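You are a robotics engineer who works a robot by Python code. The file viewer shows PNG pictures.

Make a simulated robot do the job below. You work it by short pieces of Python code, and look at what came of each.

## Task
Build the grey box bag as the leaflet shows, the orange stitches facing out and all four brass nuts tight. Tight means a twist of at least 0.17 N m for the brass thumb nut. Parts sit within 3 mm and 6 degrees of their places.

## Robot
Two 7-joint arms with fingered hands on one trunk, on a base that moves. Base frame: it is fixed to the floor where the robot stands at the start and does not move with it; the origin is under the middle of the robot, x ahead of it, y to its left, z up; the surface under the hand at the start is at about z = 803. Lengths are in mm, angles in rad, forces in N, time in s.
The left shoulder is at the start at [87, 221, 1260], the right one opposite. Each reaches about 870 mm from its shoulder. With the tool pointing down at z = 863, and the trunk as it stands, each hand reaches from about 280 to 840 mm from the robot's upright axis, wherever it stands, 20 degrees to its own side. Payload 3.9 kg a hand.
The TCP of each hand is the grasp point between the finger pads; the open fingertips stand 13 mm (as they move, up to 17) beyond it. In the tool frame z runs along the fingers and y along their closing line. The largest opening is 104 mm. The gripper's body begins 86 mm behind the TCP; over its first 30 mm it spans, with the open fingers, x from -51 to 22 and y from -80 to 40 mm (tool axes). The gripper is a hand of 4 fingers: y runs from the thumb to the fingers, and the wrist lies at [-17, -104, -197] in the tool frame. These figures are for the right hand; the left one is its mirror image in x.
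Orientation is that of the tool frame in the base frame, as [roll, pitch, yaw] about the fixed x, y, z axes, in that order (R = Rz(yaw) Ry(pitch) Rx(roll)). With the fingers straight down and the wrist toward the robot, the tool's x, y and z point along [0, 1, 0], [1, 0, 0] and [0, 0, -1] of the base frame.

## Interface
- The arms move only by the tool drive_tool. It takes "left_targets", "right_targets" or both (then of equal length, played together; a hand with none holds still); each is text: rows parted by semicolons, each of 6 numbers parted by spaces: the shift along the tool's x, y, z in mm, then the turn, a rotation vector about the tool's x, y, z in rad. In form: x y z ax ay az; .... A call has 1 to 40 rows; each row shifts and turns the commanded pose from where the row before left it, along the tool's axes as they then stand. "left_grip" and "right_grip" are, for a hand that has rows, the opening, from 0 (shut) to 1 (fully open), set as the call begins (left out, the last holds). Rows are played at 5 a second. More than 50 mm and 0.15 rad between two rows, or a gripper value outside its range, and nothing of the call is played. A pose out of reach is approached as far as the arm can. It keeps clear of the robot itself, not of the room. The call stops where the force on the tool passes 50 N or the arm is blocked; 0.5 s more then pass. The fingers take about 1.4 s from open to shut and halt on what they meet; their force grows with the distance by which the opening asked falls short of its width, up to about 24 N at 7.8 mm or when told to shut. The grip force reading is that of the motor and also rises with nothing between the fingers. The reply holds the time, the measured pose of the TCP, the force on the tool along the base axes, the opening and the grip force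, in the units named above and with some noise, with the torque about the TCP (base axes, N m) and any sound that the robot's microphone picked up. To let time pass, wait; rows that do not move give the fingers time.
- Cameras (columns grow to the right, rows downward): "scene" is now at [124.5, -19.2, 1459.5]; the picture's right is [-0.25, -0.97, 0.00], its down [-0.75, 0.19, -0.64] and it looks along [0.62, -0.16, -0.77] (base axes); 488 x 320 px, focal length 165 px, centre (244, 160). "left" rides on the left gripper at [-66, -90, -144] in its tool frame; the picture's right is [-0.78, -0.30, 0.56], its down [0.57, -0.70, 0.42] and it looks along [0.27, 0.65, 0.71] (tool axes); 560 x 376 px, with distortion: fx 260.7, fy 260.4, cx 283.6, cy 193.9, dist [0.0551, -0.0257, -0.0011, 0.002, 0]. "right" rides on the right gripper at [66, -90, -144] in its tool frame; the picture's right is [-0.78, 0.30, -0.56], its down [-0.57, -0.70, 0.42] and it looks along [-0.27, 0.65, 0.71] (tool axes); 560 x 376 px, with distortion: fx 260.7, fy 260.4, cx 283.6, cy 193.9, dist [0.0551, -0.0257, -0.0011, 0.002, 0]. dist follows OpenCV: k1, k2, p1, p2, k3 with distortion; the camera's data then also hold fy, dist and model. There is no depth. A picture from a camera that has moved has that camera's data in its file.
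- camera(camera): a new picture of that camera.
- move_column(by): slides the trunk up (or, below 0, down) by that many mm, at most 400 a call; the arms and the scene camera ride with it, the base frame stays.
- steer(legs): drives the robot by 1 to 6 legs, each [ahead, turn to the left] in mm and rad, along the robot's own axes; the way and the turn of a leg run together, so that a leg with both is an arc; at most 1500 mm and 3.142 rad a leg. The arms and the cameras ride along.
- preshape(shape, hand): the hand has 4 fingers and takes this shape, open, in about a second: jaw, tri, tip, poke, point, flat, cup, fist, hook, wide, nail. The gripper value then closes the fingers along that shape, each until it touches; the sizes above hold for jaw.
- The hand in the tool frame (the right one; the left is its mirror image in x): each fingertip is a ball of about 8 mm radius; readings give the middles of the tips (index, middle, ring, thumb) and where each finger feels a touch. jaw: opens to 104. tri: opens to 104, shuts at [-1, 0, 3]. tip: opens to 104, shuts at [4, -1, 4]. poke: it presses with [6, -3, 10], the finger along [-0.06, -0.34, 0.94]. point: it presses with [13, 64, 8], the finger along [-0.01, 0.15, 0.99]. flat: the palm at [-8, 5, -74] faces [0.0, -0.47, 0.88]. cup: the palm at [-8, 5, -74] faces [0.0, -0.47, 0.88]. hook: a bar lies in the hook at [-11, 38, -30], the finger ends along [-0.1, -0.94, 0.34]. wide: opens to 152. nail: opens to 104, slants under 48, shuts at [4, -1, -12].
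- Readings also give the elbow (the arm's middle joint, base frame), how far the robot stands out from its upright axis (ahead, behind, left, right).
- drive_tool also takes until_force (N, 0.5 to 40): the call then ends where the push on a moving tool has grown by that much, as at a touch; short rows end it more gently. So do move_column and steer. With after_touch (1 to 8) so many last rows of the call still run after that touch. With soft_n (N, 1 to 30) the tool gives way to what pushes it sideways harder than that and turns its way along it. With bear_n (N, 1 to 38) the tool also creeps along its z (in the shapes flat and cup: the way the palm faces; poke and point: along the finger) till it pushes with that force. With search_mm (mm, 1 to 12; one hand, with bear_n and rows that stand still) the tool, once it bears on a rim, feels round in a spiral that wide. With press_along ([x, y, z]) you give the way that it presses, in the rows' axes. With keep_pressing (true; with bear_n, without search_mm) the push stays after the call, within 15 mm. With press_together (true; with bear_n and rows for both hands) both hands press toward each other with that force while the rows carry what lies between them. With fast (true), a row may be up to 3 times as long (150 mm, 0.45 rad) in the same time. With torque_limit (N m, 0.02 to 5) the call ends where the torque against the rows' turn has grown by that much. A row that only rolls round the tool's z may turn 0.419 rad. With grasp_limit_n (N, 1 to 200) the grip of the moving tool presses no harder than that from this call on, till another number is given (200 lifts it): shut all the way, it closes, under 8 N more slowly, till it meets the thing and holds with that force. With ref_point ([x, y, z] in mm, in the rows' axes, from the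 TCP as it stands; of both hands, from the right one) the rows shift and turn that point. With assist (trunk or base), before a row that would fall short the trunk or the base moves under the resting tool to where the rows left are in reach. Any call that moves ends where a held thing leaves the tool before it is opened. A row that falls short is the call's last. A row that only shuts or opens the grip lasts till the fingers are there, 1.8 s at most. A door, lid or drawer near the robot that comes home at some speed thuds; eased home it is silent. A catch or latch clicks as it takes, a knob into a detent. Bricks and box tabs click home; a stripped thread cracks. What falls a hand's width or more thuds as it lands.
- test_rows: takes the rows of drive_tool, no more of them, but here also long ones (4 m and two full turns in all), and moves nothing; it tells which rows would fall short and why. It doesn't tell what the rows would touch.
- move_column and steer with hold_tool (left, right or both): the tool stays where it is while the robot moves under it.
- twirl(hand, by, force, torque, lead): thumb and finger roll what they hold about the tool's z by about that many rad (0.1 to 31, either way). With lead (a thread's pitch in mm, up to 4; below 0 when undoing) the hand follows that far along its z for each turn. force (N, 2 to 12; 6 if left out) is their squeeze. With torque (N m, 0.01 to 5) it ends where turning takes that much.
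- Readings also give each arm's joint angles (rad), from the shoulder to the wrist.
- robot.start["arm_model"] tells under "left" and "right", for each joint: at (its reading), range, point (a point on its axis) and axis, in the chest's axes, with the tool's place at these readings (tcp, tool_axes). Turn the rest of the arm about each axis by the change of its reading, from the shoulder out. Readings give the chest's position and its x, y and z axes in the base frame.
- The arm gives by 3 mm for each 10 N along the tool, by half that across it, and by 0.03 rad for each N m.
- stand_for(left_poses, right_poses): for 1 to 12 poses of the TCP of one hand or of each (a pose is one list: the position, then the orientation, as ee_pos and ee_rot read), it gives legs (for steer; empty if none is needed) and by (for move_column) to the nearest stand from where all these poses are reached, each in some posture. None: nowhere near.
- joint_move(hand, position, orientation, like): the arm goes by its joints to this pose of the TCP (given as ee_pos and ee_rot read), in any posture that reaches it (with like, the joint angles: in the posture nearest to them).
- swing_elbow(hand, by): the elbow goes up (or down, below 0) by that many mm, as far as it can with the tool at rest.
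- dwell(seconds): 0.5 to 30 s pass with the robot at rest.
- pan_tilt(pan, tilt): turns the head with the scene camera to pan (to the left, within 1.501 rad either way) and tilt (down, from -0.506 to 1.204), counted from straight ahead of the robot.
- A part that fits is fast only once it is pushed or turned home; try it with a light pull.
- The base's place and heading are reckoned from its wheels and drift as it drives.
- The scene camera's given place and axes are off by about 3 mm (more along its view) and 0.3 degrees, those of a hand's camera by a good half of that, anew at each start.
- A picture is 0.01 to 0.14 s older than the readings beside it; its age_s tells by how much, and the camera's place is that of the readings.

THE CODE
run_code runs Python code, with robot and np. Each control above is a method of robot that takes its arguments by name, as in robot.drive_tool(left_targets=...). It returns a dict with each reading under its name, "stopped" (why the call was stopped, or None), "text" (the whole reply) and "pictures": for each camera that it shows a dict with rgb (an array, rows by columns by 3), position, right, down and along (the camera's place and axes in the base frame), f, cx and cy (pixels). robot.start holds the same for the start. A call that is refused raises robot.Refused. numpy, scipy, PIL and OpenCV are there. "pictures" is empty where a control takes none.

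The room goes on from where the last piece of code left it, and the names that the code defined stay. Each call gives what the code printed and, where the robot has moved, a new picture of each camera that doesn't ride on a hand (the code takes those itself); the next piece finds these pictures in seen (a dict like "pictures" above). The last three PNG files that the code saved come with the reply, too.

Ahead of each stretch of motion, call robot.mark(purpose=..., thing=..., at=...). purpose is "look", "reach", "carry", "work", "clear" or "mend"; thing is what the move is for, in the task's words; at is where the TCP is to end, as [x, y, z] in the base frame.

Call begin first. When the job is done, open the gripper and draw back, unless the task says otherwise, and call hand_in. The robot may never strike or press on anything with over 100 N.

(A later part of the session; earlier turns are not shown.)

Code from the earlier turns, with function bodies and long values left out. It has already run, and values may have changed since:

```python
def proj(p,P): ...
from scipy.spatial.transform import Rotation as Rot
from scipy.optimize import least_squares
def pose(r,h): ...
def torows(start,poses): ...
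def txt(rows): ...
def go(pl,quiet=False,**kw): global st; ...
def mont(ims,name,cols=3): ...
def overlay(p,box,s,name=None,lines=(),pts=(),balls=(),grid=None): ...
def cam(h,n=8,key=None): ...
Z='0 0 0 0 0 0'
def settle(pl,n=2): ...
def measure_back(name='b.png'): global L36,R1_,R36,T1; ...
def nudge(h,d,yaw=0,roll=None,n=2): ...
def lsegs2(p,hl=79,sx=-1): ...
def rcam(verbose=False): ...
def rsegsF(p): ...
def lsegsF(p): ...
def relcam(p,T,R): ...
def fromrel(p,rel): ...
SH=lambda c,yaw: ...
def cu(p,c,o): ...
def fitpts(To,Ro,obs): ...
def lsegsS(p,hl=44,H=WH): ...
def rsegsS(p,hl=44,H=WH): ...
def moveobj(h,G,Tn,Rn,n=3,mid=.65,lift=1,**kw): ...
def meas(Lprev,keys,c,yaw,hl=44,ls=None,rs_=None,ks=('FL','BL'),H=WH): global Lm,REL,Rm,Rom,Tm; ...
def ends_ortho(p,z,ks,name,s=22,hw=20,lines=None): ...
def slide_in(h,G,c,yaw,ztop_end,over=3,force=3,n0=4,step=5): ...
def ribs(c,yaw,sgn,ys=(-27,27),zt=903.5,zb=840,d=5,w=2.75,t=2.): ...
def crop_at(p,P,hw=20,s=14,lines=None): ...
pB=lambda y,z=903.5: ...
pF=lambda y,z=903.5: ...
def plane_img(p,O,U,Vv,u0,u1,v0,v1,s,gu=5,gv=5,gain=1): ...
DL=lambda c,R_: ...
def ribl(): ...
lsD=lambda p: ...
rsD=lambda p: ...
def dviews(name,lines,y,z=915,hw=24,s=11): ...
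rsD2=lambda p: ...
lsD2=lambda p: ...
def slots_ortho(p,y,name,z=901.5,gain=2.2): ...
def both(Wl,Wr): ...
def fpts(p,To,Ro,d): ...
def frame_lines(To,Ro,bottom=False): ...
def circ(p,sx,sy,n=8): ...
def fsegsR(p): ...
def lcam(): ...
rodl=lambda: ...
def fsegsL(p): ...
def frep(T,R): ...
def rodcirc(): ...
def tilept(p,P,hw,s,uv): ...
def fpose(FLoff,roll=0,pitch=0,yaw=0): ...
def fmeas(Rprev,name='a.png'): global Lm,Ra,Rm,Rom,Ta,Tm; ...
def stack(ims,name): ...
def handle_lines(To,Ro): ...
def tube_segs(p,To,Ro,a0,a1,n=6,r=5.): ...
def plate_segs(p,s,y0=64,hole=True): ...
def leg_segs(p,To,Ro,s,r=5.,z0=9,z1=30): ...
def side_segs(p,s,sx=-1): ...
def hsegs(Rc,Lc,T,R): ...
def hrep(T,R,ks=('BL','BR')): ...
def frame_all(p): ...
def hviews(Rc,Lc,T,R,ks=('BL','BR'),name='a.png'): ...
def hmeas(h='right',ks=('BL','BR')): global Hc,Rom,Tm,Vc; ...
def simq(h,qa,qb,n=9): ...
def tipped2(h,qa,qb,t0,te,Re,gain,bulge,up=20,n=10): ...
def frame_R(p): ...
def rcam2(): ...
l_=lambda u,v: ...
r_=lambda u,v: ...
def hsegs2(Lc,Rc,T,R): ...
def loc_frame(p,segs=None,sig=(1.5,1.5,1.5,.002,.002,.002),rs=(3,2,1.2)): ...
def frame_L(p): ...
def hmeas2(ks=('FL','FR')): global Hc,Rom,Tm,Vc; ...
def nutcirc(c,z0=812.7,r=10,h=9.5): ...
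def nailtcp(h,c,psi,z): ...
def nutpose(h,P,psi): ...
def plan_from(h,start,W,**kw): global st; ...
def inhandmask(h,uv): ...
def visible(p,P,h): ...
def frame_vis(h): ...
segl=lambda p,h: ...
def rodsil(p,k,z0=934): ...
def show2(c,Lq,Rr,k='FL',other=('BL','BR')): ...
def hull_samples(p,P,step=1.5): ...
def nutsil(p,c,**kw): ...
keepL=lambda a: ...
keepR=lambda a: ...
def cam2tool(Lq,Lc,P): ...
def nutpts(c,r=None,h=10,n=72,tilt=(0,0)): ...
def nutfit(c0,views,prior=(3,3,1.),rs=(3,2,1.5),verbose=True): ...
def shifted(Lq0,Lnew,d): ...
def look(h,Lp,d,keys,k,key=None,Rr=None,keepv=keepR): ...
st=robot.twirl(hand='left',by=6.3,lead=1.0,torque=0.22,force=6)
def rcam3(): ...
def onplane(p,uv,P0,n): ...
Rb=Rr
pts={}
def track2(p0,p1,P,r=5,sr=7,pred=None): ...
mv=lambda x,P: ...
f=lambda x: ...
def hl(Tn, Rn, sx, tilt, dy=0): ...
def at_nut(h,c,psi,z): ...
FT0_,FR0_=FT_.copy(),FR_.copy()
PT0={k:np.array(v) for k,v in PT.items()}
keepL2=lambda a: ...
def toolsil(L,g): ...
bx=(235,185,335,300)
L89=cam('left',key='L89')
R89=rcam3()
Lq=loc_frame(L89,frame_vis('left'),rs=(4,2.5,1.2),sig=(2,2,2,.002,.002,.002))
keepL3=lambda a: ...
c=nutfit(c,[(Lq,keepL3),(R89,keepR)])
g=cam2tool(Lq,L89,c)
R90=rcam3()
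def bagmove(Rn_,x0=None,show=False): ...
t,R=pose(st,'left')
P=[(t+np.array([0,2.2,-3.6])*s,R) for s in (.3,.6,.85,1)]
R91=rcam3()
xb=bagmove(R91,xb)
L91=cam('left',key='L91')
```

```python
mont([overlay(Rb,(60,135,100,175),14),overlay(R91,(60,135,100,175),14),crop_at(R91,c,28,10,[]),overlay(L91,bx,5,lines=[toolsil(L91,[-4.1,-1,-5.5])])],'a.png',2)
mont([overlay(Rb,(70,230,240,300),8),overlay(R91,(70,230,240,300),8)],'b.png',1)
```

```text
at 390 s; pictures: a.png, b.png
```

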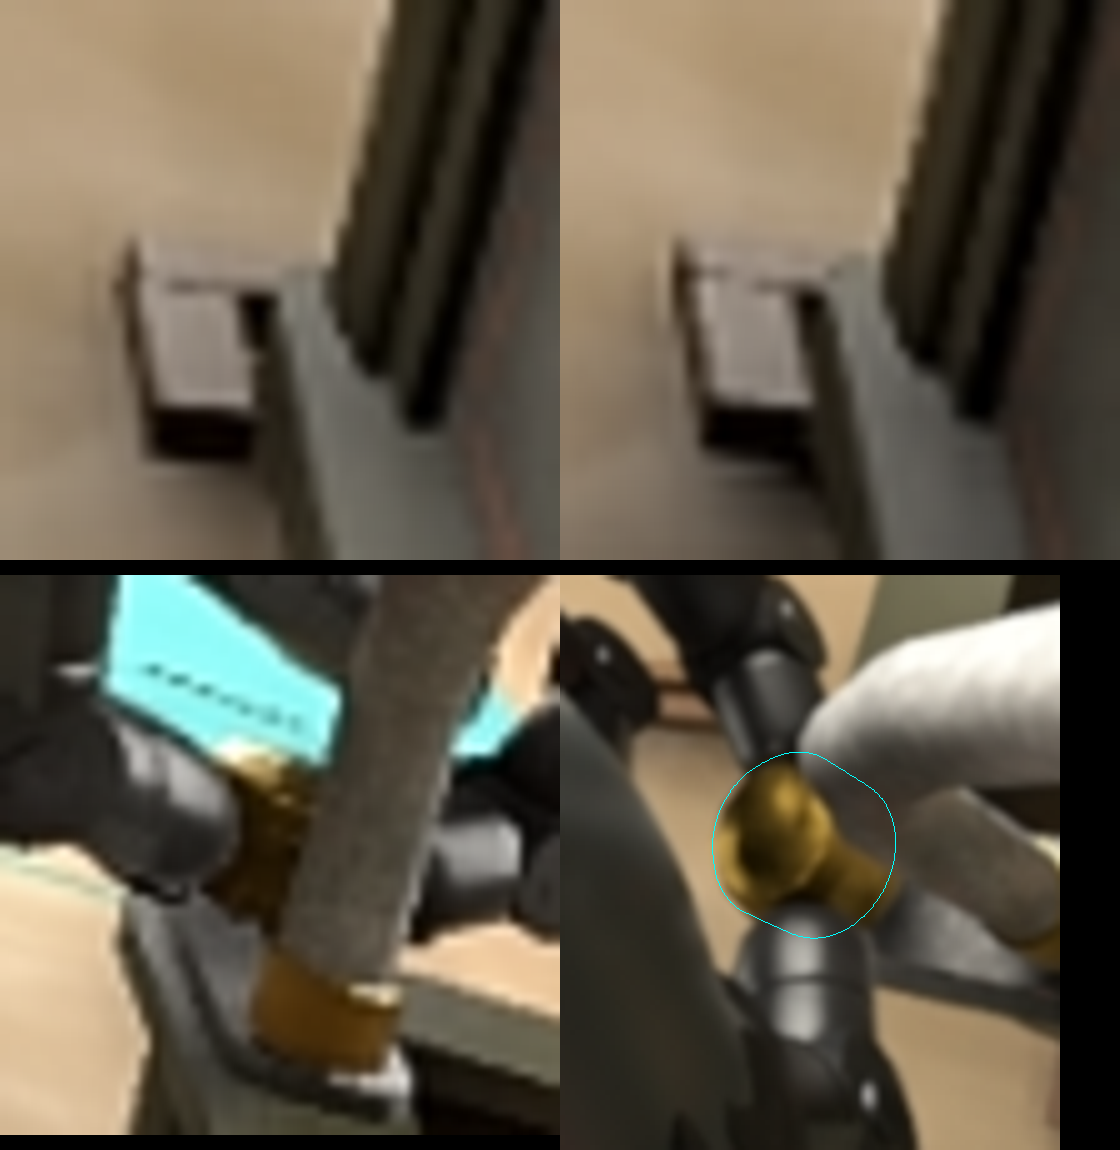

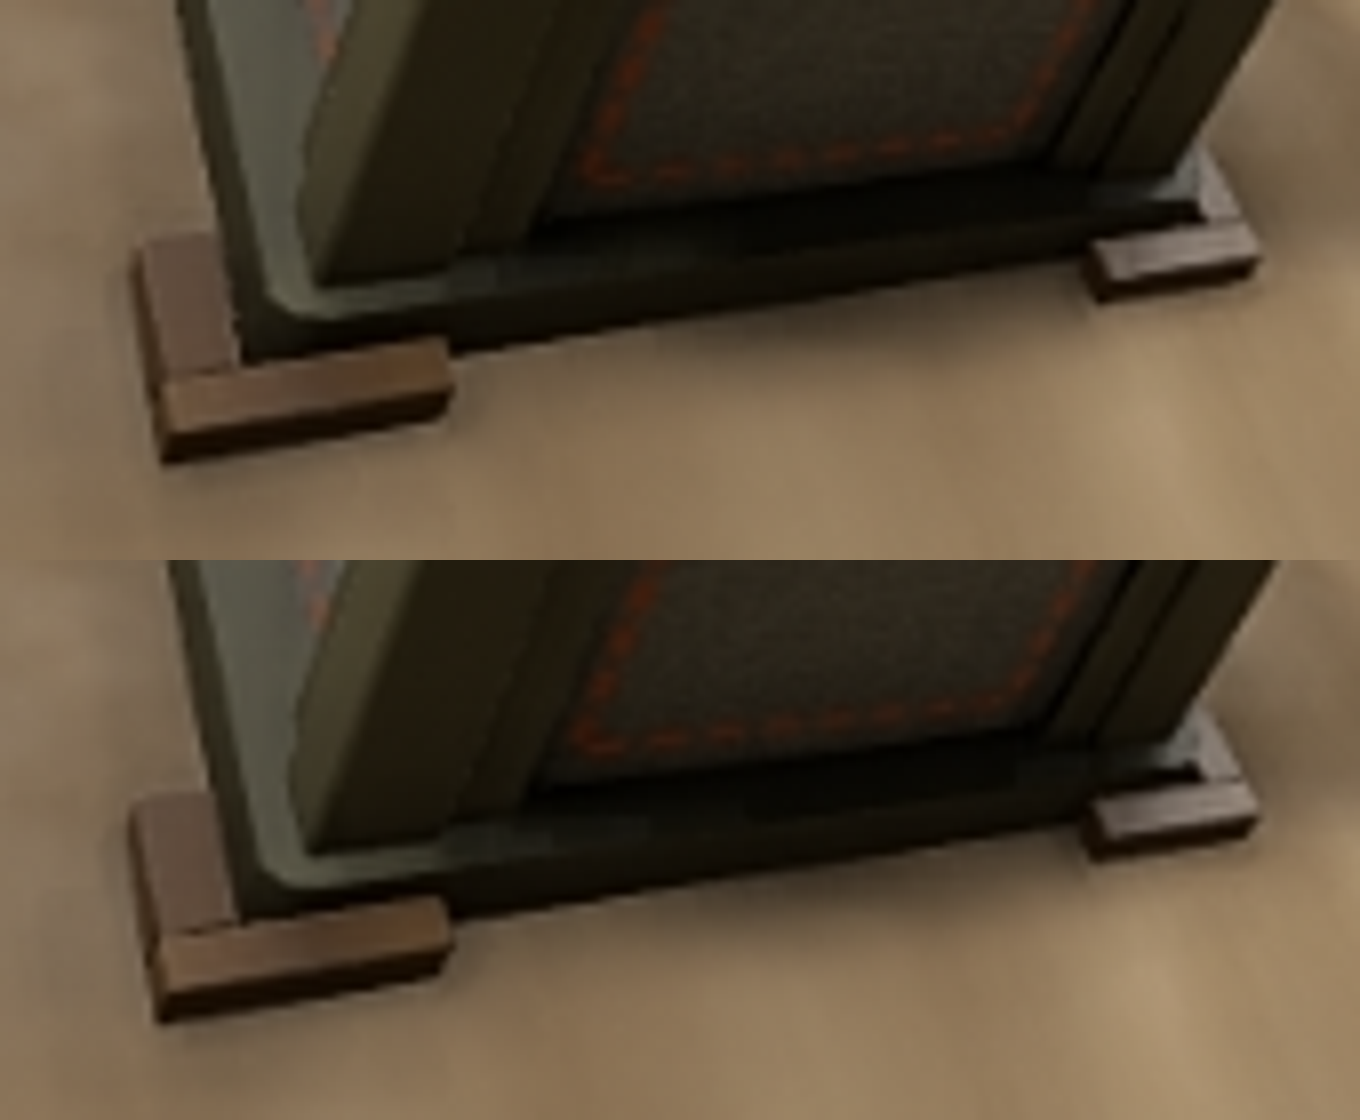

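```python
def psi_of(h):
    R=pose(st,h)[1]; return np.degrees(np.arctan2(R[1,1],R[0,1]))
def turnrows(ang,step,shift=(0,0,0),h='left',lead0=False):
    n=int(np.ceil(abs(ang)/step)); w=np.ones(n)
    if n>=4: n+=1; w=np.r_[.5,np.ones(n-2),.5]
    w/=w.sum(); t,R=pose(st,h); rows=[Z] if lead0 else []
    for k in w:
        d=R.T@(np.array(shift,float)*k); rows.append('%.3f %.3f %.3f 0 0 %.4f'%(*d,ang*k)); R=R@Rot.from_rotvec([0,0,ang*k]).as_matrix()
    return '; '.join(rows)
REF={'left':[-4.2,-1.3,-10],'right':[4.2,-1.3,-10]}
print(psi_of('left'))
rows=turnrows(np.radians(70),.18,(0.6,1.0,-0.5)); print(rows)
robot.mark(purpose='work',thing='brass nut',at=(pose(st,'left')[0]-[0,0,4]).tolist())
go({'left_targets':rows+'; '+Z},ref_point=REF['left'],torque_limit=0.15,bear_n=2)
print(psi_of('left'),st['left_fingertips'])
R92=rcam3(); xb=bagmove(R92,xb)
L92=cam('left',key='L92')
mont([overlay(R92,(60,20,200,180),4),overlay(L92,(200,120,400,320),3.2,lines=[toolsil(L92,[-4.1,-1,-5.5])])],'a.png',2)
```

```text
38.51415969103604
0.029 0.078 0.036 0 0 0.0873; 0.072 0.150 0.072 0 0 0.1745; 0.097 0.136 0.072 0 0 0.1745; 0.119 0.117 0.072 0 0 0.1745; 0.137 0.094 0.072 0 0 0.1745; 0.151 0.069 0.072 0 0 0.1745; 0.161 0.042 0.072 0 0 0.1745; 0.083 0.007 0.036 0 0 0.0873
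t 392.3 stopped None
left [539.5 -80.1 931.1] [3.134, -0.008, 1.015] F [ 0.8 -1.9  0.8] M [0.01, -0.01, 0.01] w 12.8 g 8.5
left joints allow a turn about the tool's z of: [2.967, -1.745]
left_touch [[-7.1, 7.6, -10.2], None, None, [-2.5, -11.8, -14.3]]
-31.848264040020094 [[-8.4, 12.1, -10.5], [11.1, -2.2, -57.5], [29.7, -5.2, -64.4], [-0.8, -18.1, -12.7]]
tracked ['rackA', 'N3c', 'brFR', 'brBR', 'lfTL']
locate [-0.05 -0.16 -0.07 -0.09  0.04 -0.1 ] [0.01 0.03 0.1  0.11 0.09]
bag [-1.32 -1.79  0.77 -0.26 -0.1   0.1 ] 11
FL [-1.5 -1.9  0.2] tip [532.8 -85.3 943.5]; FR [-1.1 -1.9  1.1] tip [ 526.8 -261.1  944.1]; BL [-1.5 -1.7  0.4] tip [638.9 -88.2 943.4]; BR [-1.1 -1.7  1.3] tip [ 632.9 -264.7  944.2];
at 392 s; pictures: scene, a.png
```

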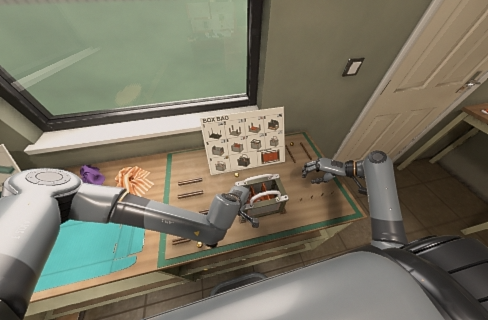

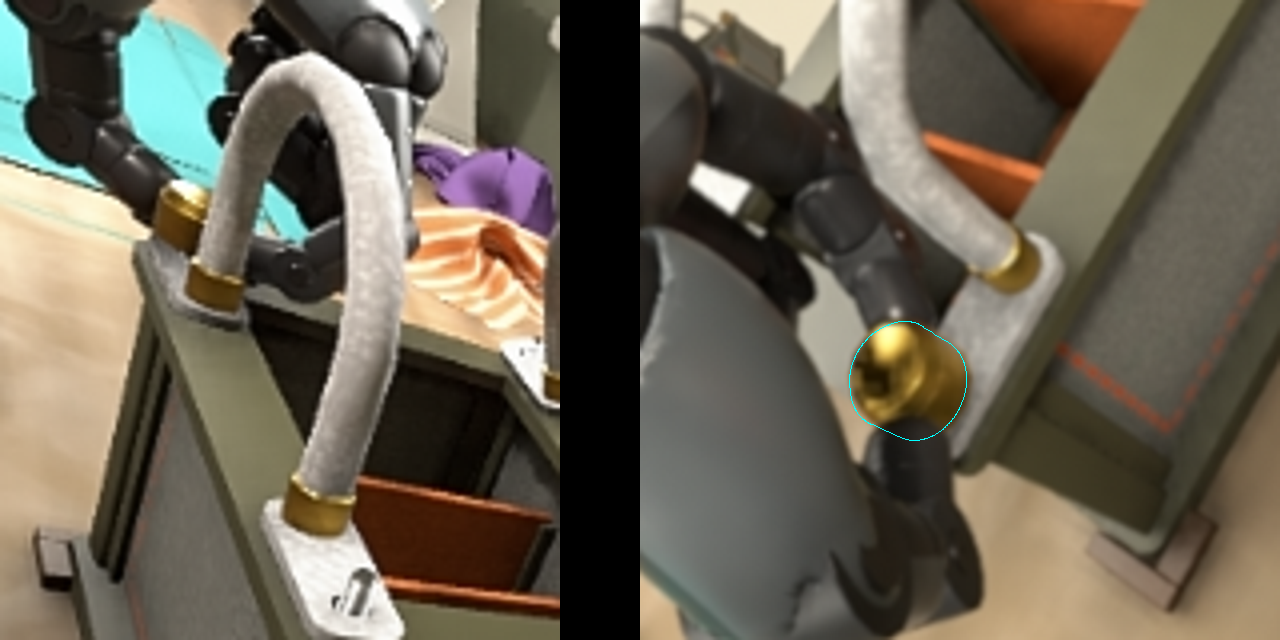

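```python
def nutz(Rn_,xy,z0,keep=None): 
    return nutfit([xy[0],xy[1],z0],[(Rn_,keep or keepR)],prior=(.7,.1,2),verbose=False)
def pinch(h):
    t,R=pose(st,h); return t+R@np.array([REF[h][0],REF[h][1],0])
def back(h,psi,shift=(0,0,0),step=.3,grip=.30):
    go({h+'_targets':turnrows(np.radians(psi_of(h)-psi),step,shift,h,True)},quiet=True,ref_point=REF[h],**{h+'_grip':grip})
def fwd(h,psi,shift=(0,0,0),step=.22,lim=9,tq=.13,**kw):
    go({h+'_targets':turnrows(np.radians(psi_of(h)-psi),step,shift,h,True)},quiet=True,ref_point=REF[h],grasp_limit_n=lim,torque_limit=tq,**{h+'_grip':0},**kw)
def rep(h,tag=''):
    print(tag,'t',st['time'],'psi %.1f'%psi_of(h),'pinch',np.round(pinch(h),1),'F',st[h+'_contact_force'],'M',st[h+'_moment'],'w',st[h+'_width'],'g',st[h+'_grasp_force'],st['stopped'] or '',st.get('sound',''))
print(nutz(Rb,(534.5,-84),937.6),nutz(R92,(533,-85.6),937))
log=[]
for i in range(3):
    back('left',45,(0,-0.7,1.0) if i==0 else (0,0,0.5)); rep('left','back')
    Lb=cam('left',n=4)
    fwd('left',-37,bear_n=1.5); rep('left','fwd ')
    Rn_=rcam3(); print('nut',nutz(Rn_,(533,-85.6),937)); log.append((Lb,Rn_))
    if st['stopped']: break
xb=bagmove(Rn_,xb)
mont([overlay(l,bx,4,lines=[toolsil(l,[-4.1,-1,-5.5])]) for l,_ in log]+[overlay(r,(85,50,125,96),10) for _,r in log],'a.png',3)
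```

```text
[535.11 -84.   937.76] [532.89 -85.6  937.  ]
back t 395.0 psi 45.4 pinch [534.  -82.3 930.3] F [-0.8, 0.4, -0.5] M [-0.03, -0.02, -0.02] w 31.5 g 0.0  
fwd  t 398.9 psi -37.0 pinch [535.  -83.1 931.3] F [0.1, -2.7, 0.8] M [0.04, 0.02, 0.03] w 14.3 g 8.9  
tracked ['rackA', 'N3c', 'brFR', 'brBR', 'lfTL']
locate [-0.07 -0.24 -0.05 -0.12  0.02 -0.05] [0.11 0.04 0.13 0.19 0.09]
nut [533.09 -85.6  936.63]
back t 402.4 psi 44.6 pinch [533.9 -82.2 930.1] F [-0.7, 0.5, 0.2] M [-0.02, 0.02, -0.03] w 31.2 g 0.2  
fwd  t 406.0 psi -36.9 pinch [537.9 -82.  928.6] F [4.3, 1.9, 0.7] M [-0.09, -0.06, 0.09] w 14.2 g 8.9  
tracked ['rackA', 'N3c', 'brFR', 'brBR', 'lfTL']
locate [ 0.51  0.08 -0.09 -0.22 -0.08 -0.05] [0.09 0.07 0.26 0.09 0.28]
nut [532.81 -85.6  937.69]
back t 409.5 psi 45.2 pinch [535.5 -82.7 930.1] F [0.2, -0.2, 0.2] M [-0.03, -0.02, -0.01] w 31.7 g 0.1  
fwd  t 413.3 psi -37.3 pinch [534.8 -82.9 929.6] F [0.9, -2.2, 2.1] M [-0.01, 0.01, 0.07] w 14.1 g 8.9  
tracked ['rackA', 'N3c', 'brFR', 'brBR', 'lfTL']
locate [-0.14 -0.26 -0.01 -0.07  0.01  0.  ] [0.06 0.07 0.17 0.23 0.1 ]
nut [533.43 -85.6  936.54]
bag [-1.64  0.05  0.76 -0.26 -0.17 -0.12] 11
FL [-1.4  0.2  0.1] tip [532.7 -83.3 943.4]; FR [-1.8  0.2  1. ] tip [ 526.  -259.1  944.1]; BL [-1.4 -0.1  0.5] tip [638.7 -86.6 943.5]; BR [-1.9 -0.1  1.4] tip [ 632.1 -263.1  944.3];
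at 413 s; pictures: scene, a.png
```

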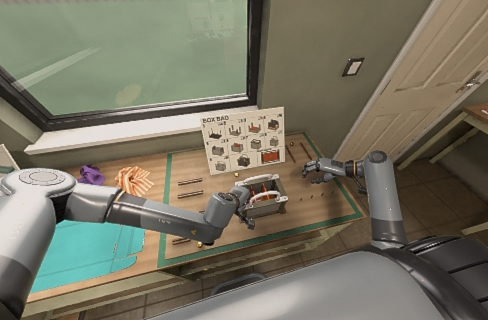

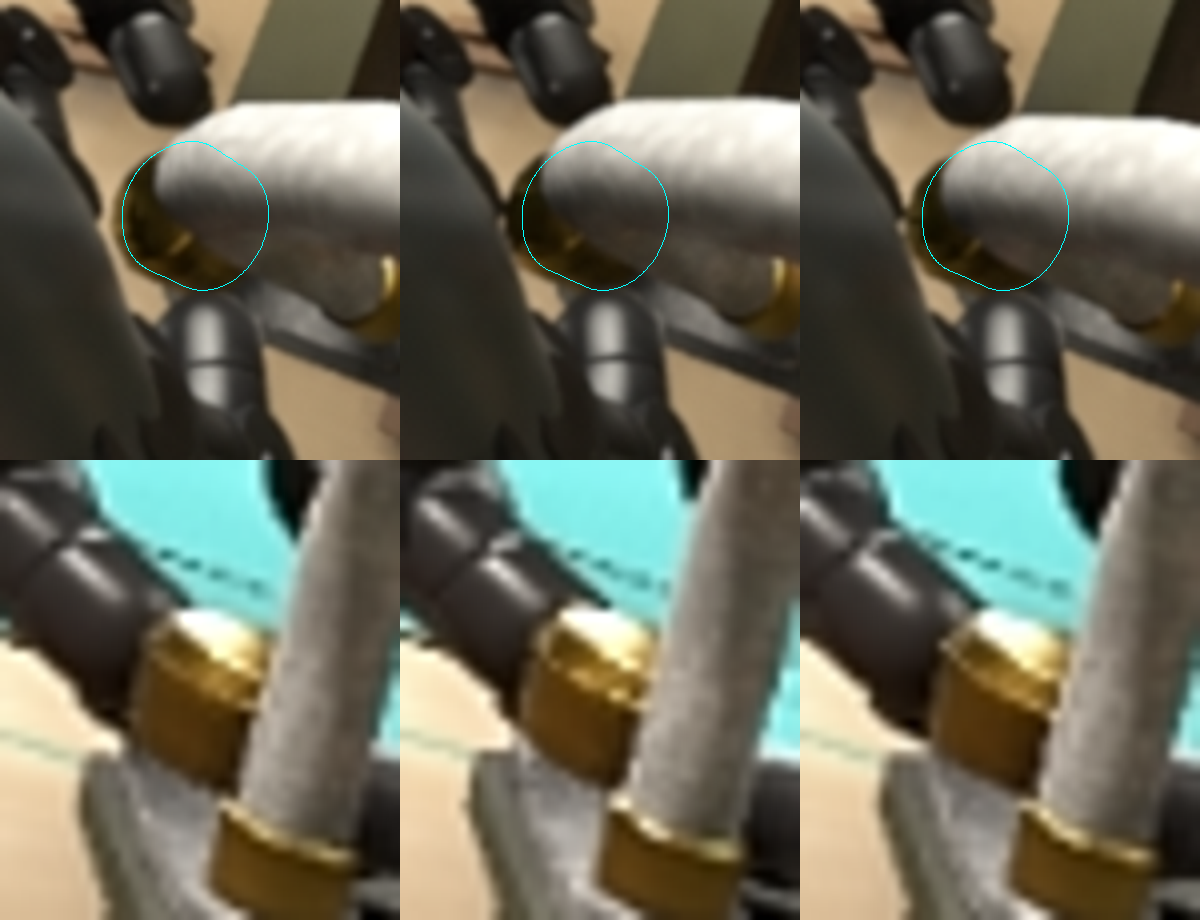

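```python
keepB=lambda a:((a>150)&(a<262))
keepB2=lambda a:((a>200)&(a<262))
for nm,r_ in [('start',Rb),('s1',R92)]+[('s%d'%(i+2),l[1]) for i,l in enumerate(log)]:
    x_=bagmove(r_,xb if nm!='start' else np.zeros(6)); tip=mv(x_,PT0['FLt'])
    cc=nutfit([tip[0],tip[1],937],[(r_,keepB2)],prior=(.3,.1,2),verbose=False); print(nm,np.round(cc-tip,2))
mont([overlay(r,(90,56,122,92),16) for r in [Rb,R92]+[l[1] for l in log]],'a.png',3)
```

```text
bag [0. 0. 0. 0. 0. 0.] 11
FL [0. 0. 0.] tip [534.5 -84.  943.2]; FR [0. 0. 0.] tip [ 528.2 -259.8  943.1]; BL [0. 0. 0.] tip [640.6 -87.2 943. ]; BR [0. 0. 0.] tip [ 634.3 -263.6  943. ]; 
start [ 0.11 -0.   -5.82]
bag [-1.35 -1.63  0.71 -0.21 -0.05  0.12] 11
FL [-1.6 -1.8  0.3] tip [532.8 -85.3 943.6]; FR [-1.1 -1.8  1. ] tip [ 526.9 -261.1  944.1]; BL [-1.6 -1.5  0.4] tip [638.9 -88.2 943.4]; BR [-1.1 -1.5  1.1] tip [ 633.  -264.7  944.1]; 
s1 [ 0.06 -0.   -7.42]
bag [-1.84 -0.67  1.11 -0.2  -0.27 -0.16] 11
FL [-1.6 -0.5  0.5] tip [532.3 -84.1 943.8]; FR [-2.1 -0.5  1.1] tip [ 525.5 -259.9  944.2]; BL [-1.6 -0.9  1.1] tip [638.3 -87.5 944. ]; BR [-2.1 -0.8  1.8] tip [ 631.6 -264.   944.6]; 
s2 [ 0.02 -0.   -6.93]
bag [-2.08 -0.87  1.28 -0.18 -0.27 -0.06] 11
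FL [-2.  -0.8  0.7] tip [531.9 -84.4 944. ]; FR [-2.2 -0.8  1.3] tip [ 525.4 -260.2  944.4]; BL [-2.  -0.9  1.3] tip [638.  -87.7 944.2]; BR [-2.2 -0.9  1.9] tip [ 631.5 -264.1  944.8]; 
s3 [ 0.11 -0.   -6.78]
bag [-1.54  0.4   0.42 -0.25 -0.11 -0.13] 11
FL [-1.3  0.5 -0.1] tip [532.9 -82.9 943.1]; FR [-1.8  0.6  0.7] tip [ 526.2 -258.7  943.8]; BL [-1.3  0.2  0.1] tip [639.  -86.3 943.1]; BR [-1.8  0.3  1. ] tip [ 632.3 -262.7  943.9]; 
s4 [ 0.09 -0.   -7.09]
at 413 s; pictures: a.png
```

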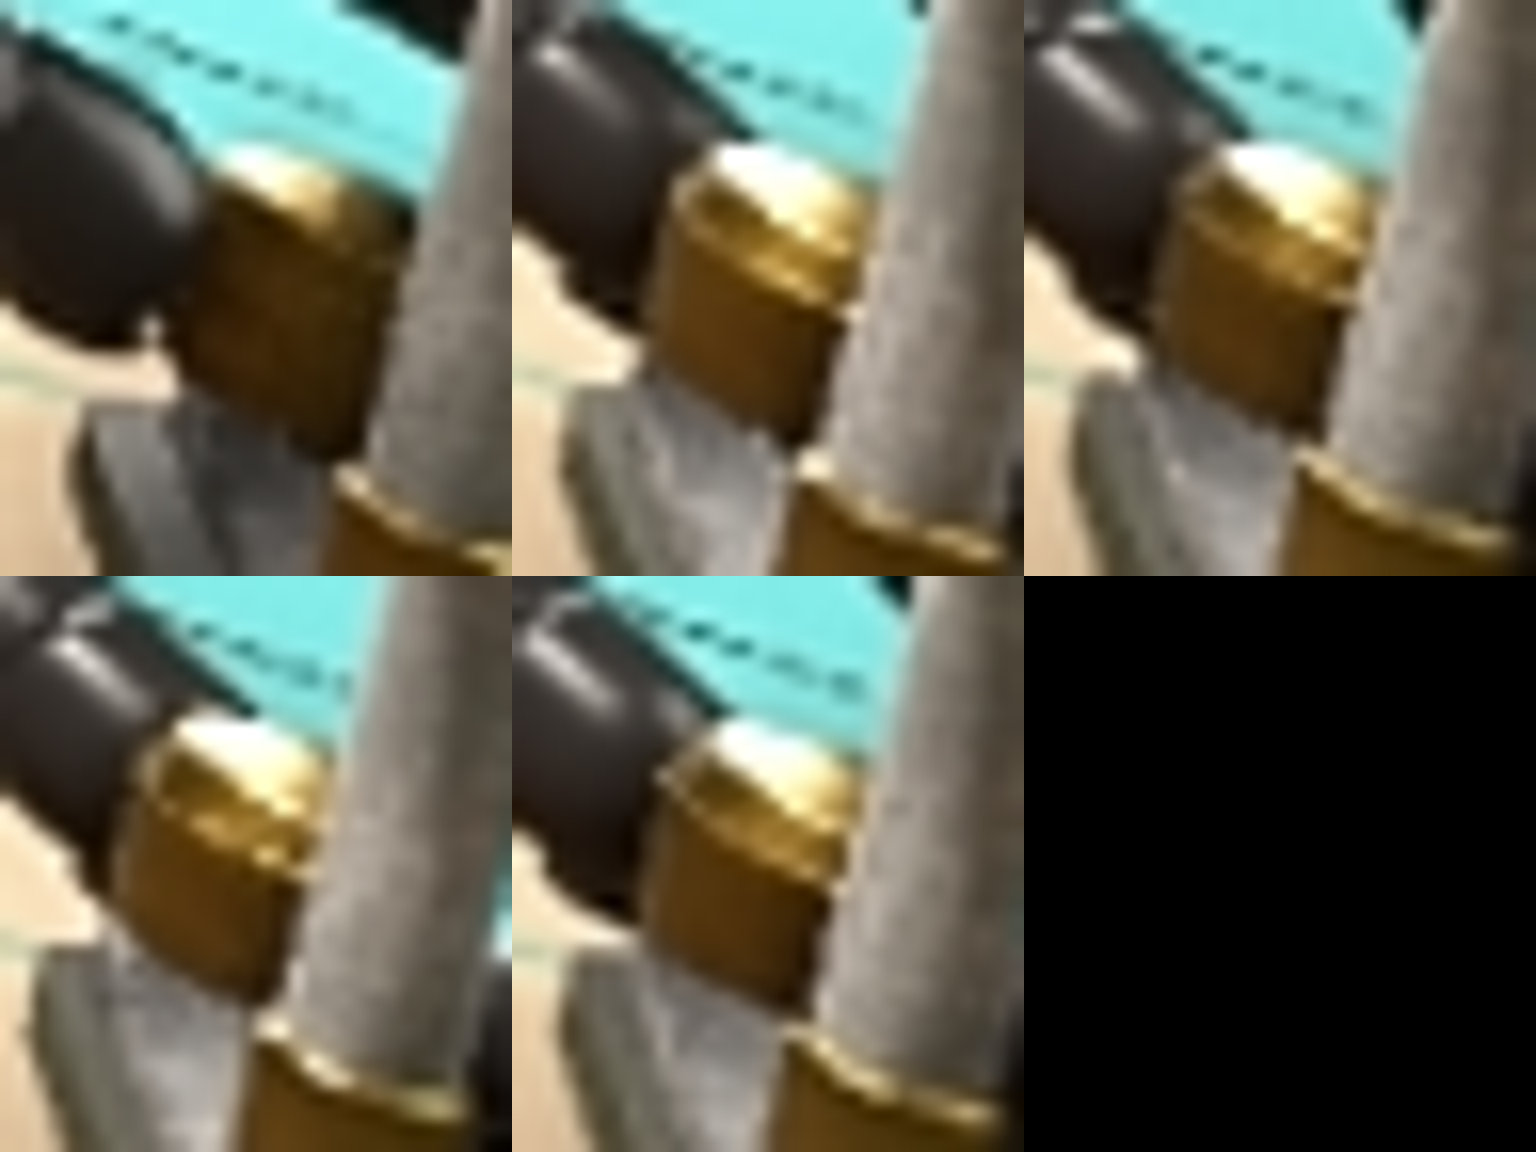

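```python
r=robot.camera(camera='left'); print([k for k in r]); print(r['text'][:600])
print([robot.camera(camera='left').get('left_moment') for _ in range(5)])
```

```text
['stopped', 'text', 'taken', 'pictures']
taken
[None, None, None, None, None]
at 413 s; pictures: none, as the robot has not moved
```

```python
def strokerows(h,ang,step,shift,pre=2):
    n=int(np.ceil(abs(ang)/step))+1; w=np.r_[.5,np.ones(n-2),.5]; tiny=0.012*np.sign(ang)
    a=np.r_[[tiny]*pre,w/w.sum()*(ang-pre*tiny)]
    t,R=pose(st,h); rows=[]
    for k in a:
        d=R.T@(np.array(shift,float)*k/ang); rows.append('%.3f %.3f %.3f 0 0 %.4f'%(*d,k)); R=R@Rot.from_rotvec([0,0,k]).as_matrix()
    return '; '.join(rows)
def back(h,psi,shift=(0,0,0),step=.3,grip=.29,pre=2):
    go({h+'_targets':strokerows(h,np.radians(psi_of(h)-psi),step,shift,pre)},quiet=True,ref_point=REF[h],**{h+'_grip':grip})
def fwd(h,psi,shift=(0,0,0),step=.22,lim=9,tq=.13,pre=2,**kw):
    go({h+'_targets':strokerows(h,np.radians(psi_of(h)-psi),step,shift,pre)},quiet=True,ref_point=REF[h],grasp_limit_n=lim,torque_limit=tq,**{h+'_grip':0},**kw)
import io,contextlib
def quiet(f,*a,**k):
    with contextlib.redirect_stdout(io.StringIO()): return f(*a,**k)
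def nutstate(k,keep=keepB2):
    global xb
    r_=quiet(rcam3); xb=quiet(bagmove,r_,xb); tip=mv(xb,PT0[k+'t'])
    cc=nutfit([tip[0],tip[1],tip[2]-7],[(r_,keep)],prior=(.3,.1,2),verbose=False)
    print('   bag',np.round(xb*[1,1,1,57.3,57.3,57.3],2),'nut below tip %.2f'%(tip[2]-cc[2])); return r_
log=[]
for i in range(4):
    back('left',46,(0,0.8 if i==0 else 1.5,0.3 if i==0 else 0)); rep('left','back')
    Lb=cam('left',n=4)
    fwd('left',-38,(0,-1.5,0)); rep('left','fwd ')
    log.append((Lb,nutstate('FL')))
    if st['stopped']: break
mont([overlay(l,bx,4,lines=[toolsil(l,[-4.1,-1,-5.5])]) for l,_ in log]+[overlay(r,(90,56,122,92),12) for _,r in log],'a.png',len(log))
```

```text
back t 415.4 psi 46.4 pinch [536.  -81.1 930.8] F [-0.4, -0.3, -0.2] M [0.01, -0.04, -0.03] w 30.6 g 0.0  
fwd  t 417.8 psi -38.0 pinch [533.6 -83.9 928.7] F [0.0, 0.0, -0.9] M [-0.02, -0.03, -0.02] w 13.9 g 9.0  
   bag [-2.07 -0.82  1.3  -0.2  -0.25 -0.14] nut below tip 7.40
back t 419.9 psi 46.1 pinch [534.4 -80.5 929.6] F [-0.4, -0.8, -0.4] M [0.01, 0.03, 0.01] w 31.5 g 0.1  
fwd  t 422.2 psi -38.3 pinch [534.1 -83.4 930.1] F [-0.7, -1.0, -0.9] M [0.0, -0.01, 0.03] w 14.7 g 8.9  
   bag [-1.93 -0.62  0.94 -0.17 -0.17 -0.08] nut below tip 7.53
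back t 424.4 psi 46.2 pinch [534.  -80.6 929.7] F [-0.6, 0.1, -0.8] M [-0.01, -0.01, -0.02] w 31.2 g 0.1  
fwd  t 426.9 psi -38.6 pinch [534.4 -83.5 930.7] F [1.5, -2.7, -0.7] M [-0.01, -0.05, 0.04] w 13.9 g 8.5  
   bag [-1.89 -0.67  1.15 -0.23 -0.27 -0.04] nut below tip 7.64
back t 429.0 psi 46.1 pinch [536.1 -81.6 929. ] F [-0.1, -0.5, 0.0] M [-0.02, -0.01, 0.0] w 30.3 g 0.0  
fwd  t 431.4 psi -38.0 pinch [535.5 -83.1 930.3] F [3.6, -0.6, 0.7] M [-0.01, 0.05, 0.04] w 16.0 g 9.2  
   bag [-1.84 -0.77  0.98 -0.11 -0.19 -0.02] nut below tip 7.66
at 431 s; pictures: scene, a.png
```

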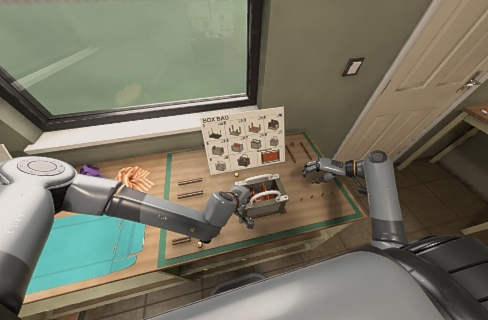

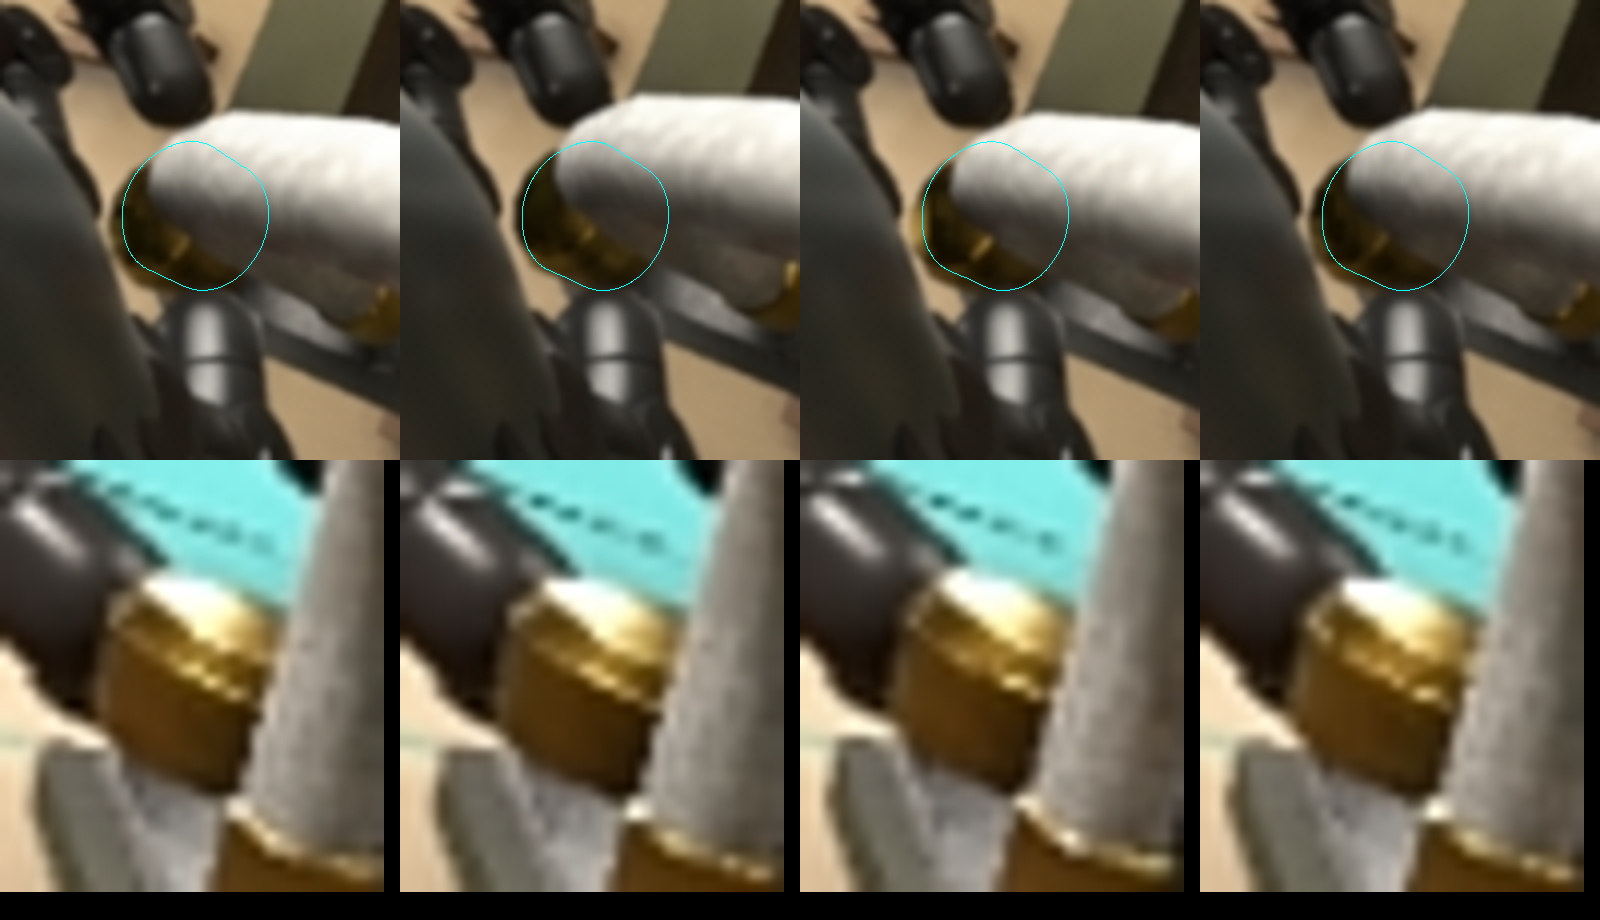

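```python
log=[]
for i in range(4):
    back('left',46,(0.6 if i==0 else -0.5,1.5,0.3 if i==0 else 0),pre=3); rep('left','back')
    Lb=cam('left',n=4)
    fwd('left',-38,(0.5,-1.5,0),pre=3); rep('left','fwd ')
    log.append((Lb,nutstate('FL')))
    if st['stopped']: break
mont([overlay(l,bx,4,lines=[toolsil(l,[-4.1,-1,-5.5])]) for l,_ in log]+[overlay(r,(90,56,122,92),12) for _,r in log],'a.png',len(log))
```

```text
back t 433.7 psi 46.6 pinch [536.  -80.7 930.8] F [-1.1, -0.5, 0.8] M [0.01, 0.01, 0.02] w 30.5 g 0.1  
fwd  t 436.4 psi -38.5 pinch [535.7 -83.  929.7] F [1.1, -1.9, -0.2] M [0.01, -0.04, 0.04] w 14.5 g 8.0  
   bag [-1.43 -0.23  0.73 -0.28 -0.18 -0.25] nut below tip 7.44
back t 438.7 psi 46.2 pinch [534.6 -80.8 929. ] F [0.0, -0.4, -0.1] M [-0.02, 0.02, 0.01] w 31.4 g 0.1  
fwd  t 441.2 psi -38.2 pinch [534.3 -83.6 930.6] F [-2.9, -4.2, -0.9] M [0.03, -0.06, 0.06] w 14.2 g 8.3  
   bag [-1.6  -0.19  0.82 -0.15 -0.17 -0.19] nut below tip 8.15
back t 444.3 psi 46.1 pinch [535.5 -82.3 930.5] F [-0.5, 0.4, 0.2] M [0.01, 0.03, 0.0] w 30.6 g 0.0  
fwd  t 446.8 psi -38.3 pinch [534.5 -84.4 930.1] F [-0.8, -2.4, 0.1] M [0.01, -0.05, 0.0] w 14.5 g 9.5  
   bag [-1.4   0.17  0.54 -0.18 -0.24 -0.13] nut below tip 8.02
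back t 448.9 psi 46.4 pinch [534.9 -81.8 929.1] F [-0.2, -0.4, 0.1] M [-0.03, 0.0, -0.01] w 30.4 g 0.0  
fwd  t 451.4 psi -38.3 pinch [536.2 -83.  930.2] F [-0.6, -1.8, -0.3] M [0.04, 0.0, 0.04] w 14.0 g 8.1  
   bag [-1.82 -0.23  0.92 -0.17 -0.18 -0.09] nut below tip 8.32
at 451 s; pictures: scene, a.png
```

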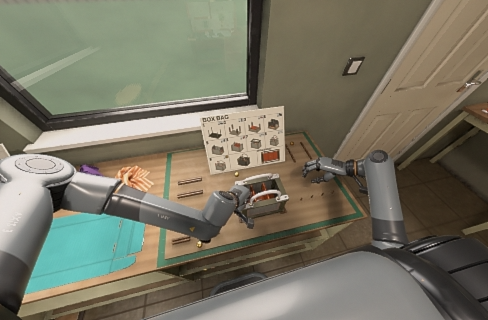

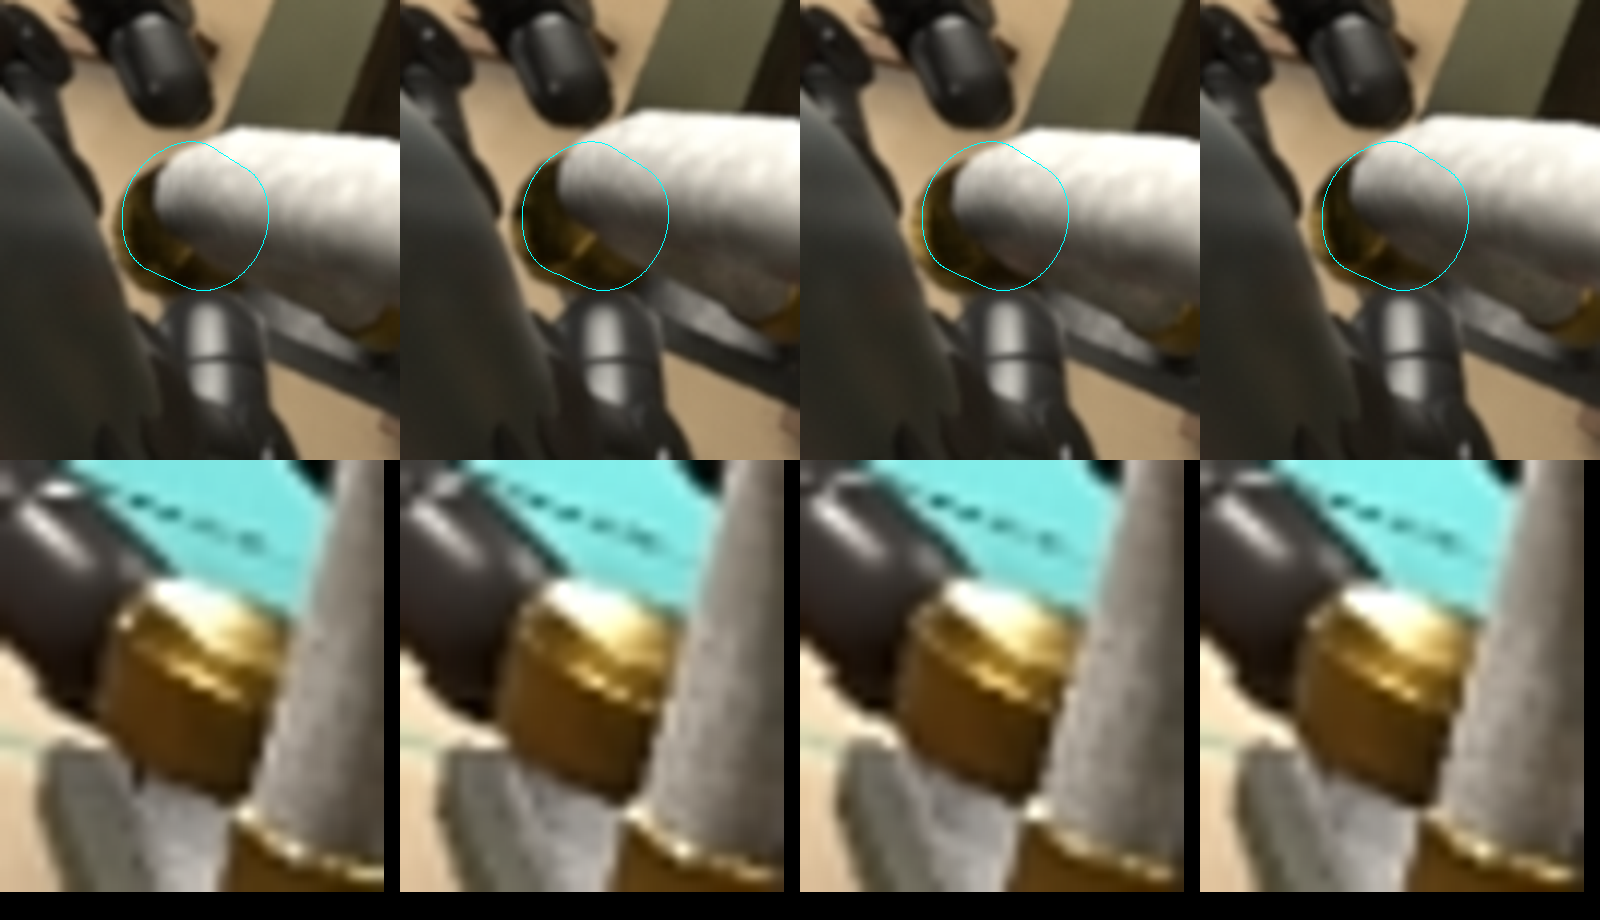

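```python
log=[]
for i in range(5):
    back('left',46,(-1.3 if i==0 else -1.0,1.5 if i==0 else 2.2,0),pre=3); rep('left','back')
    Lb=cam('left',n=4)
    fwd('left',-38,(1.0,-2.2,0),pre=3); rep('left','fwd ')
    log.append((Lb,nutstate('FL')))
    if st['stopped'] or st['left_moment'][2]>.1: break
mont([overlay(l,bx,4,lines=[toolsil(l,[-4.1,-1,-5.5])]) for l,_ in log]+[overlay(r,(90,56,122,92),12) for _,r in log],'a.png',len(log))
```

```text
back t 453.7 psi 46.4 pinch [533.9 -80.7 929.2] F [-0.3, 0.3, 0.1] M [0.01, 0.01, 0.0] w 31.5 g 0.0  
fwd  t 456.3 psi -38.4 pinch [534.9 -84.1 929.8] F [-1.2, -2.1, 0.2] M [-0.04, -0.13, 0.04] w 14.7 g 9.1  
   bag [-1.58 -0.36  0.92 -0.16 -0.22 -0.15] nut below tip 8.43
back t 458.5 psi 46.4 pinch [533.9 -79.3 930.9] F [-0.5, -1.7, 0.0] M [0.02, 0.0, 0.0] w 30.3 g 0.0  
fwd  t 461.2 psi -38.0 pinch [538.4 -82.5 929. ] F [3.9, 2.5, 1.2] M [-0.03, 0.02, 0.08] w 16.9 g 9.3  
   bag [-1.91 -0.92  0.93 -0.14 -0.23 -0.05] nut below tip 8.69
back t 464.3 psi 46.0 pinch [533.7 -81.8 930. ] F [-0.6, -0.2, -0.3] M [-0.01, -0.01, 0.0] w 30.8 g 0.1  
fwd  t 467.0 psi -38.1 pinch [535.  -84.2 929.5] F [0.0, -1.9, 0.0] M [-0.01, -0.03, 0.04] w 14.4 g 5.3  
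   bag [-1.69 -0.74  0.97 -0.19 -0.23 -0.12] nut below tip 8.71
back t 469.3 psi 46.2 pinch [534.2 -81.3 930.1] F [0.1, 0.3, 0.0] M [-0.02, -0.01, 0.01] w 30.6 g 0.0  
fwd  t 471.8 psi -38.2 pinch [537.9 -81.6 930.6] F [5.5, 2.5, 0.1] M [-0.08, -0.02, 0.15] w 14.6 g 8.9  
   bag [-2.04 -1.36  0.99 -0.09 -0.21 -0.01] nut below tip 8.88
at 472 s; pictures: scene, a.png
```

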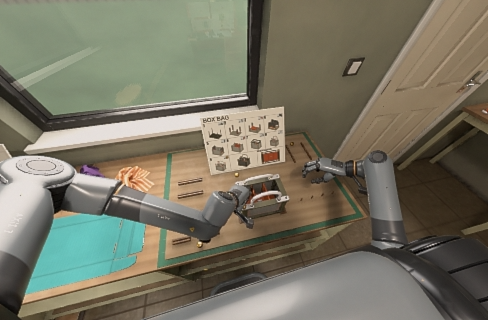

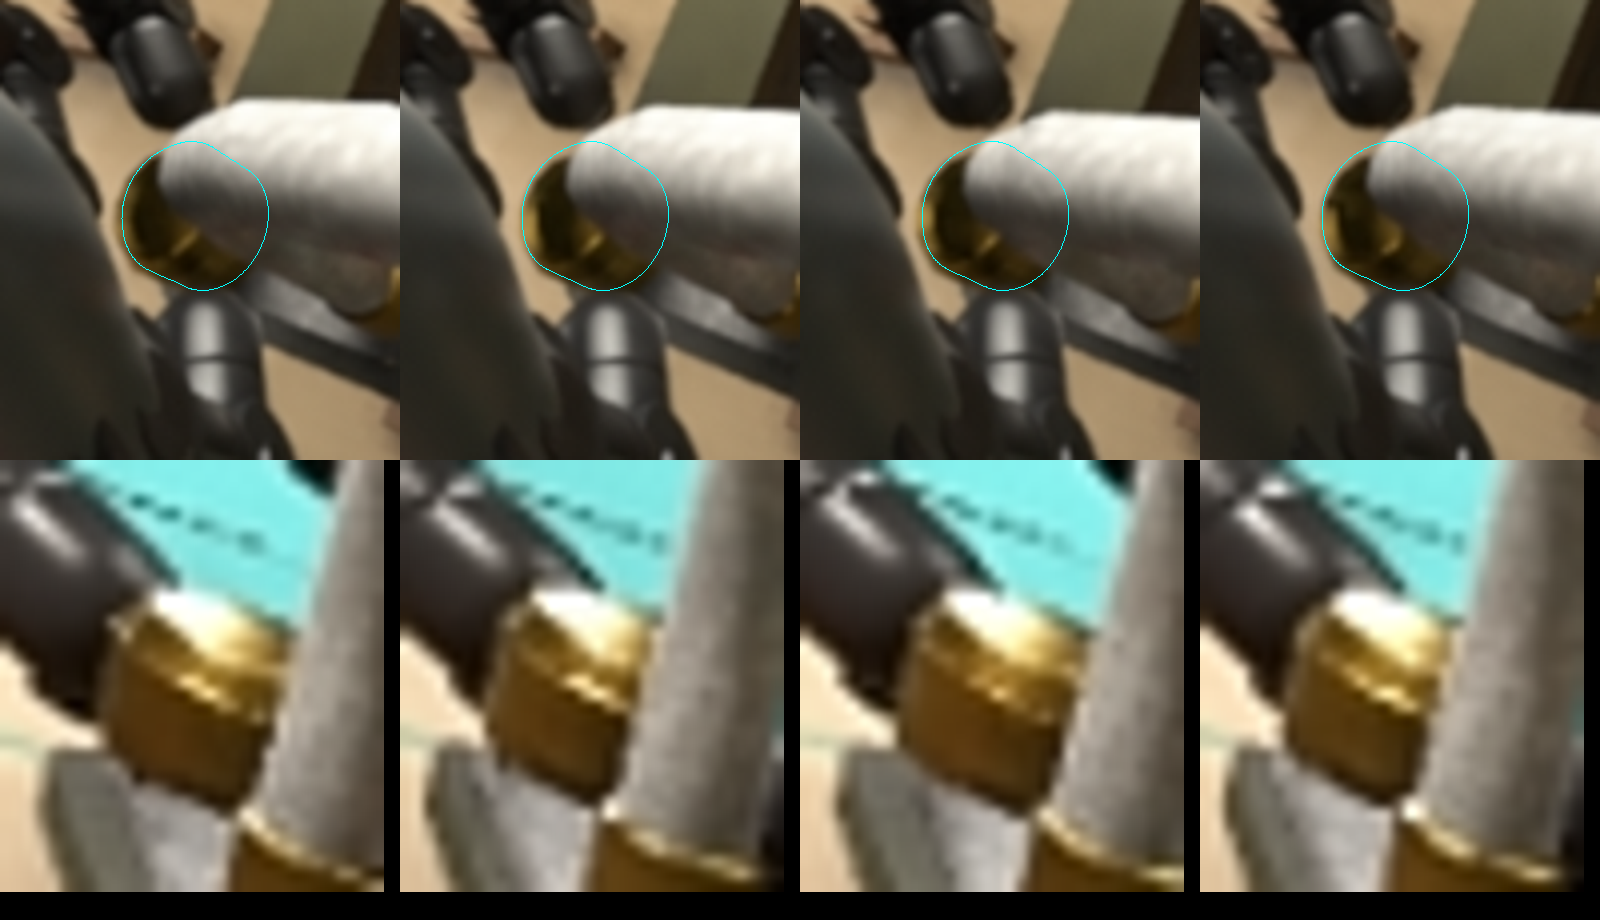

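```python
print(st['text'][:700])
L93=cam('left',key='L93'); R93=log[-1][1]
mont([overlay(L93,(230,140,380,300),5.5,lines=[toolsil(L93,[-4.1,-1,-5.5])]),overlay(L92,(230,140,380,300),5.5,lines=[toolsil(L92,[-4.1,-1,-5.5])])],'a.png',2)
mont([overlay(R93,(80,40,170,115),10),overlay(log[-2][1],(80,40,170,115),10)],'b.png',2)
```

```text
time: 471.8
left_ee_pos: [541.5, -79.1, 930.7]
left_ee_rot: [3.135, -0.011, 0.904]
left_contact_force: [5.5, 2.5, 0.1]
left_moment: [-0.08, -0.02, 0.15]
left_width: 14.6
left_grasp_force: 8.9
left_shape: nail
left_fingertips: [[-7.9, 13.3, -10.9], [10.9, -1.8, -57.5], [29.8, -5.1, -64.1], [-0.1, -19.1, -13.7]]
left_touch: [[-12.0, 8.2, -5.4], -, -, [-5.4, -13.7, -9.2]]
left_joint angles: [1.323, 0.607, -1.995, 2.066, 0.197, -0.942, 1.733]
left_elbow: [505.6, 304.2, 1288.6]
right_ee_pos: [576.3, -379.8, 966.0]
right_ee_rot: [2.702, -0.153, 2.406]
right_contact_force: [-0.2, -0.7, -1.0]
right_moment: [0.04, 0.02, 0.01]
right_width: 27.2
right_grasp_force: 0.1
right_shape: tri
right_fingertips:
at 472 s; pictures: a.png, b.png
```

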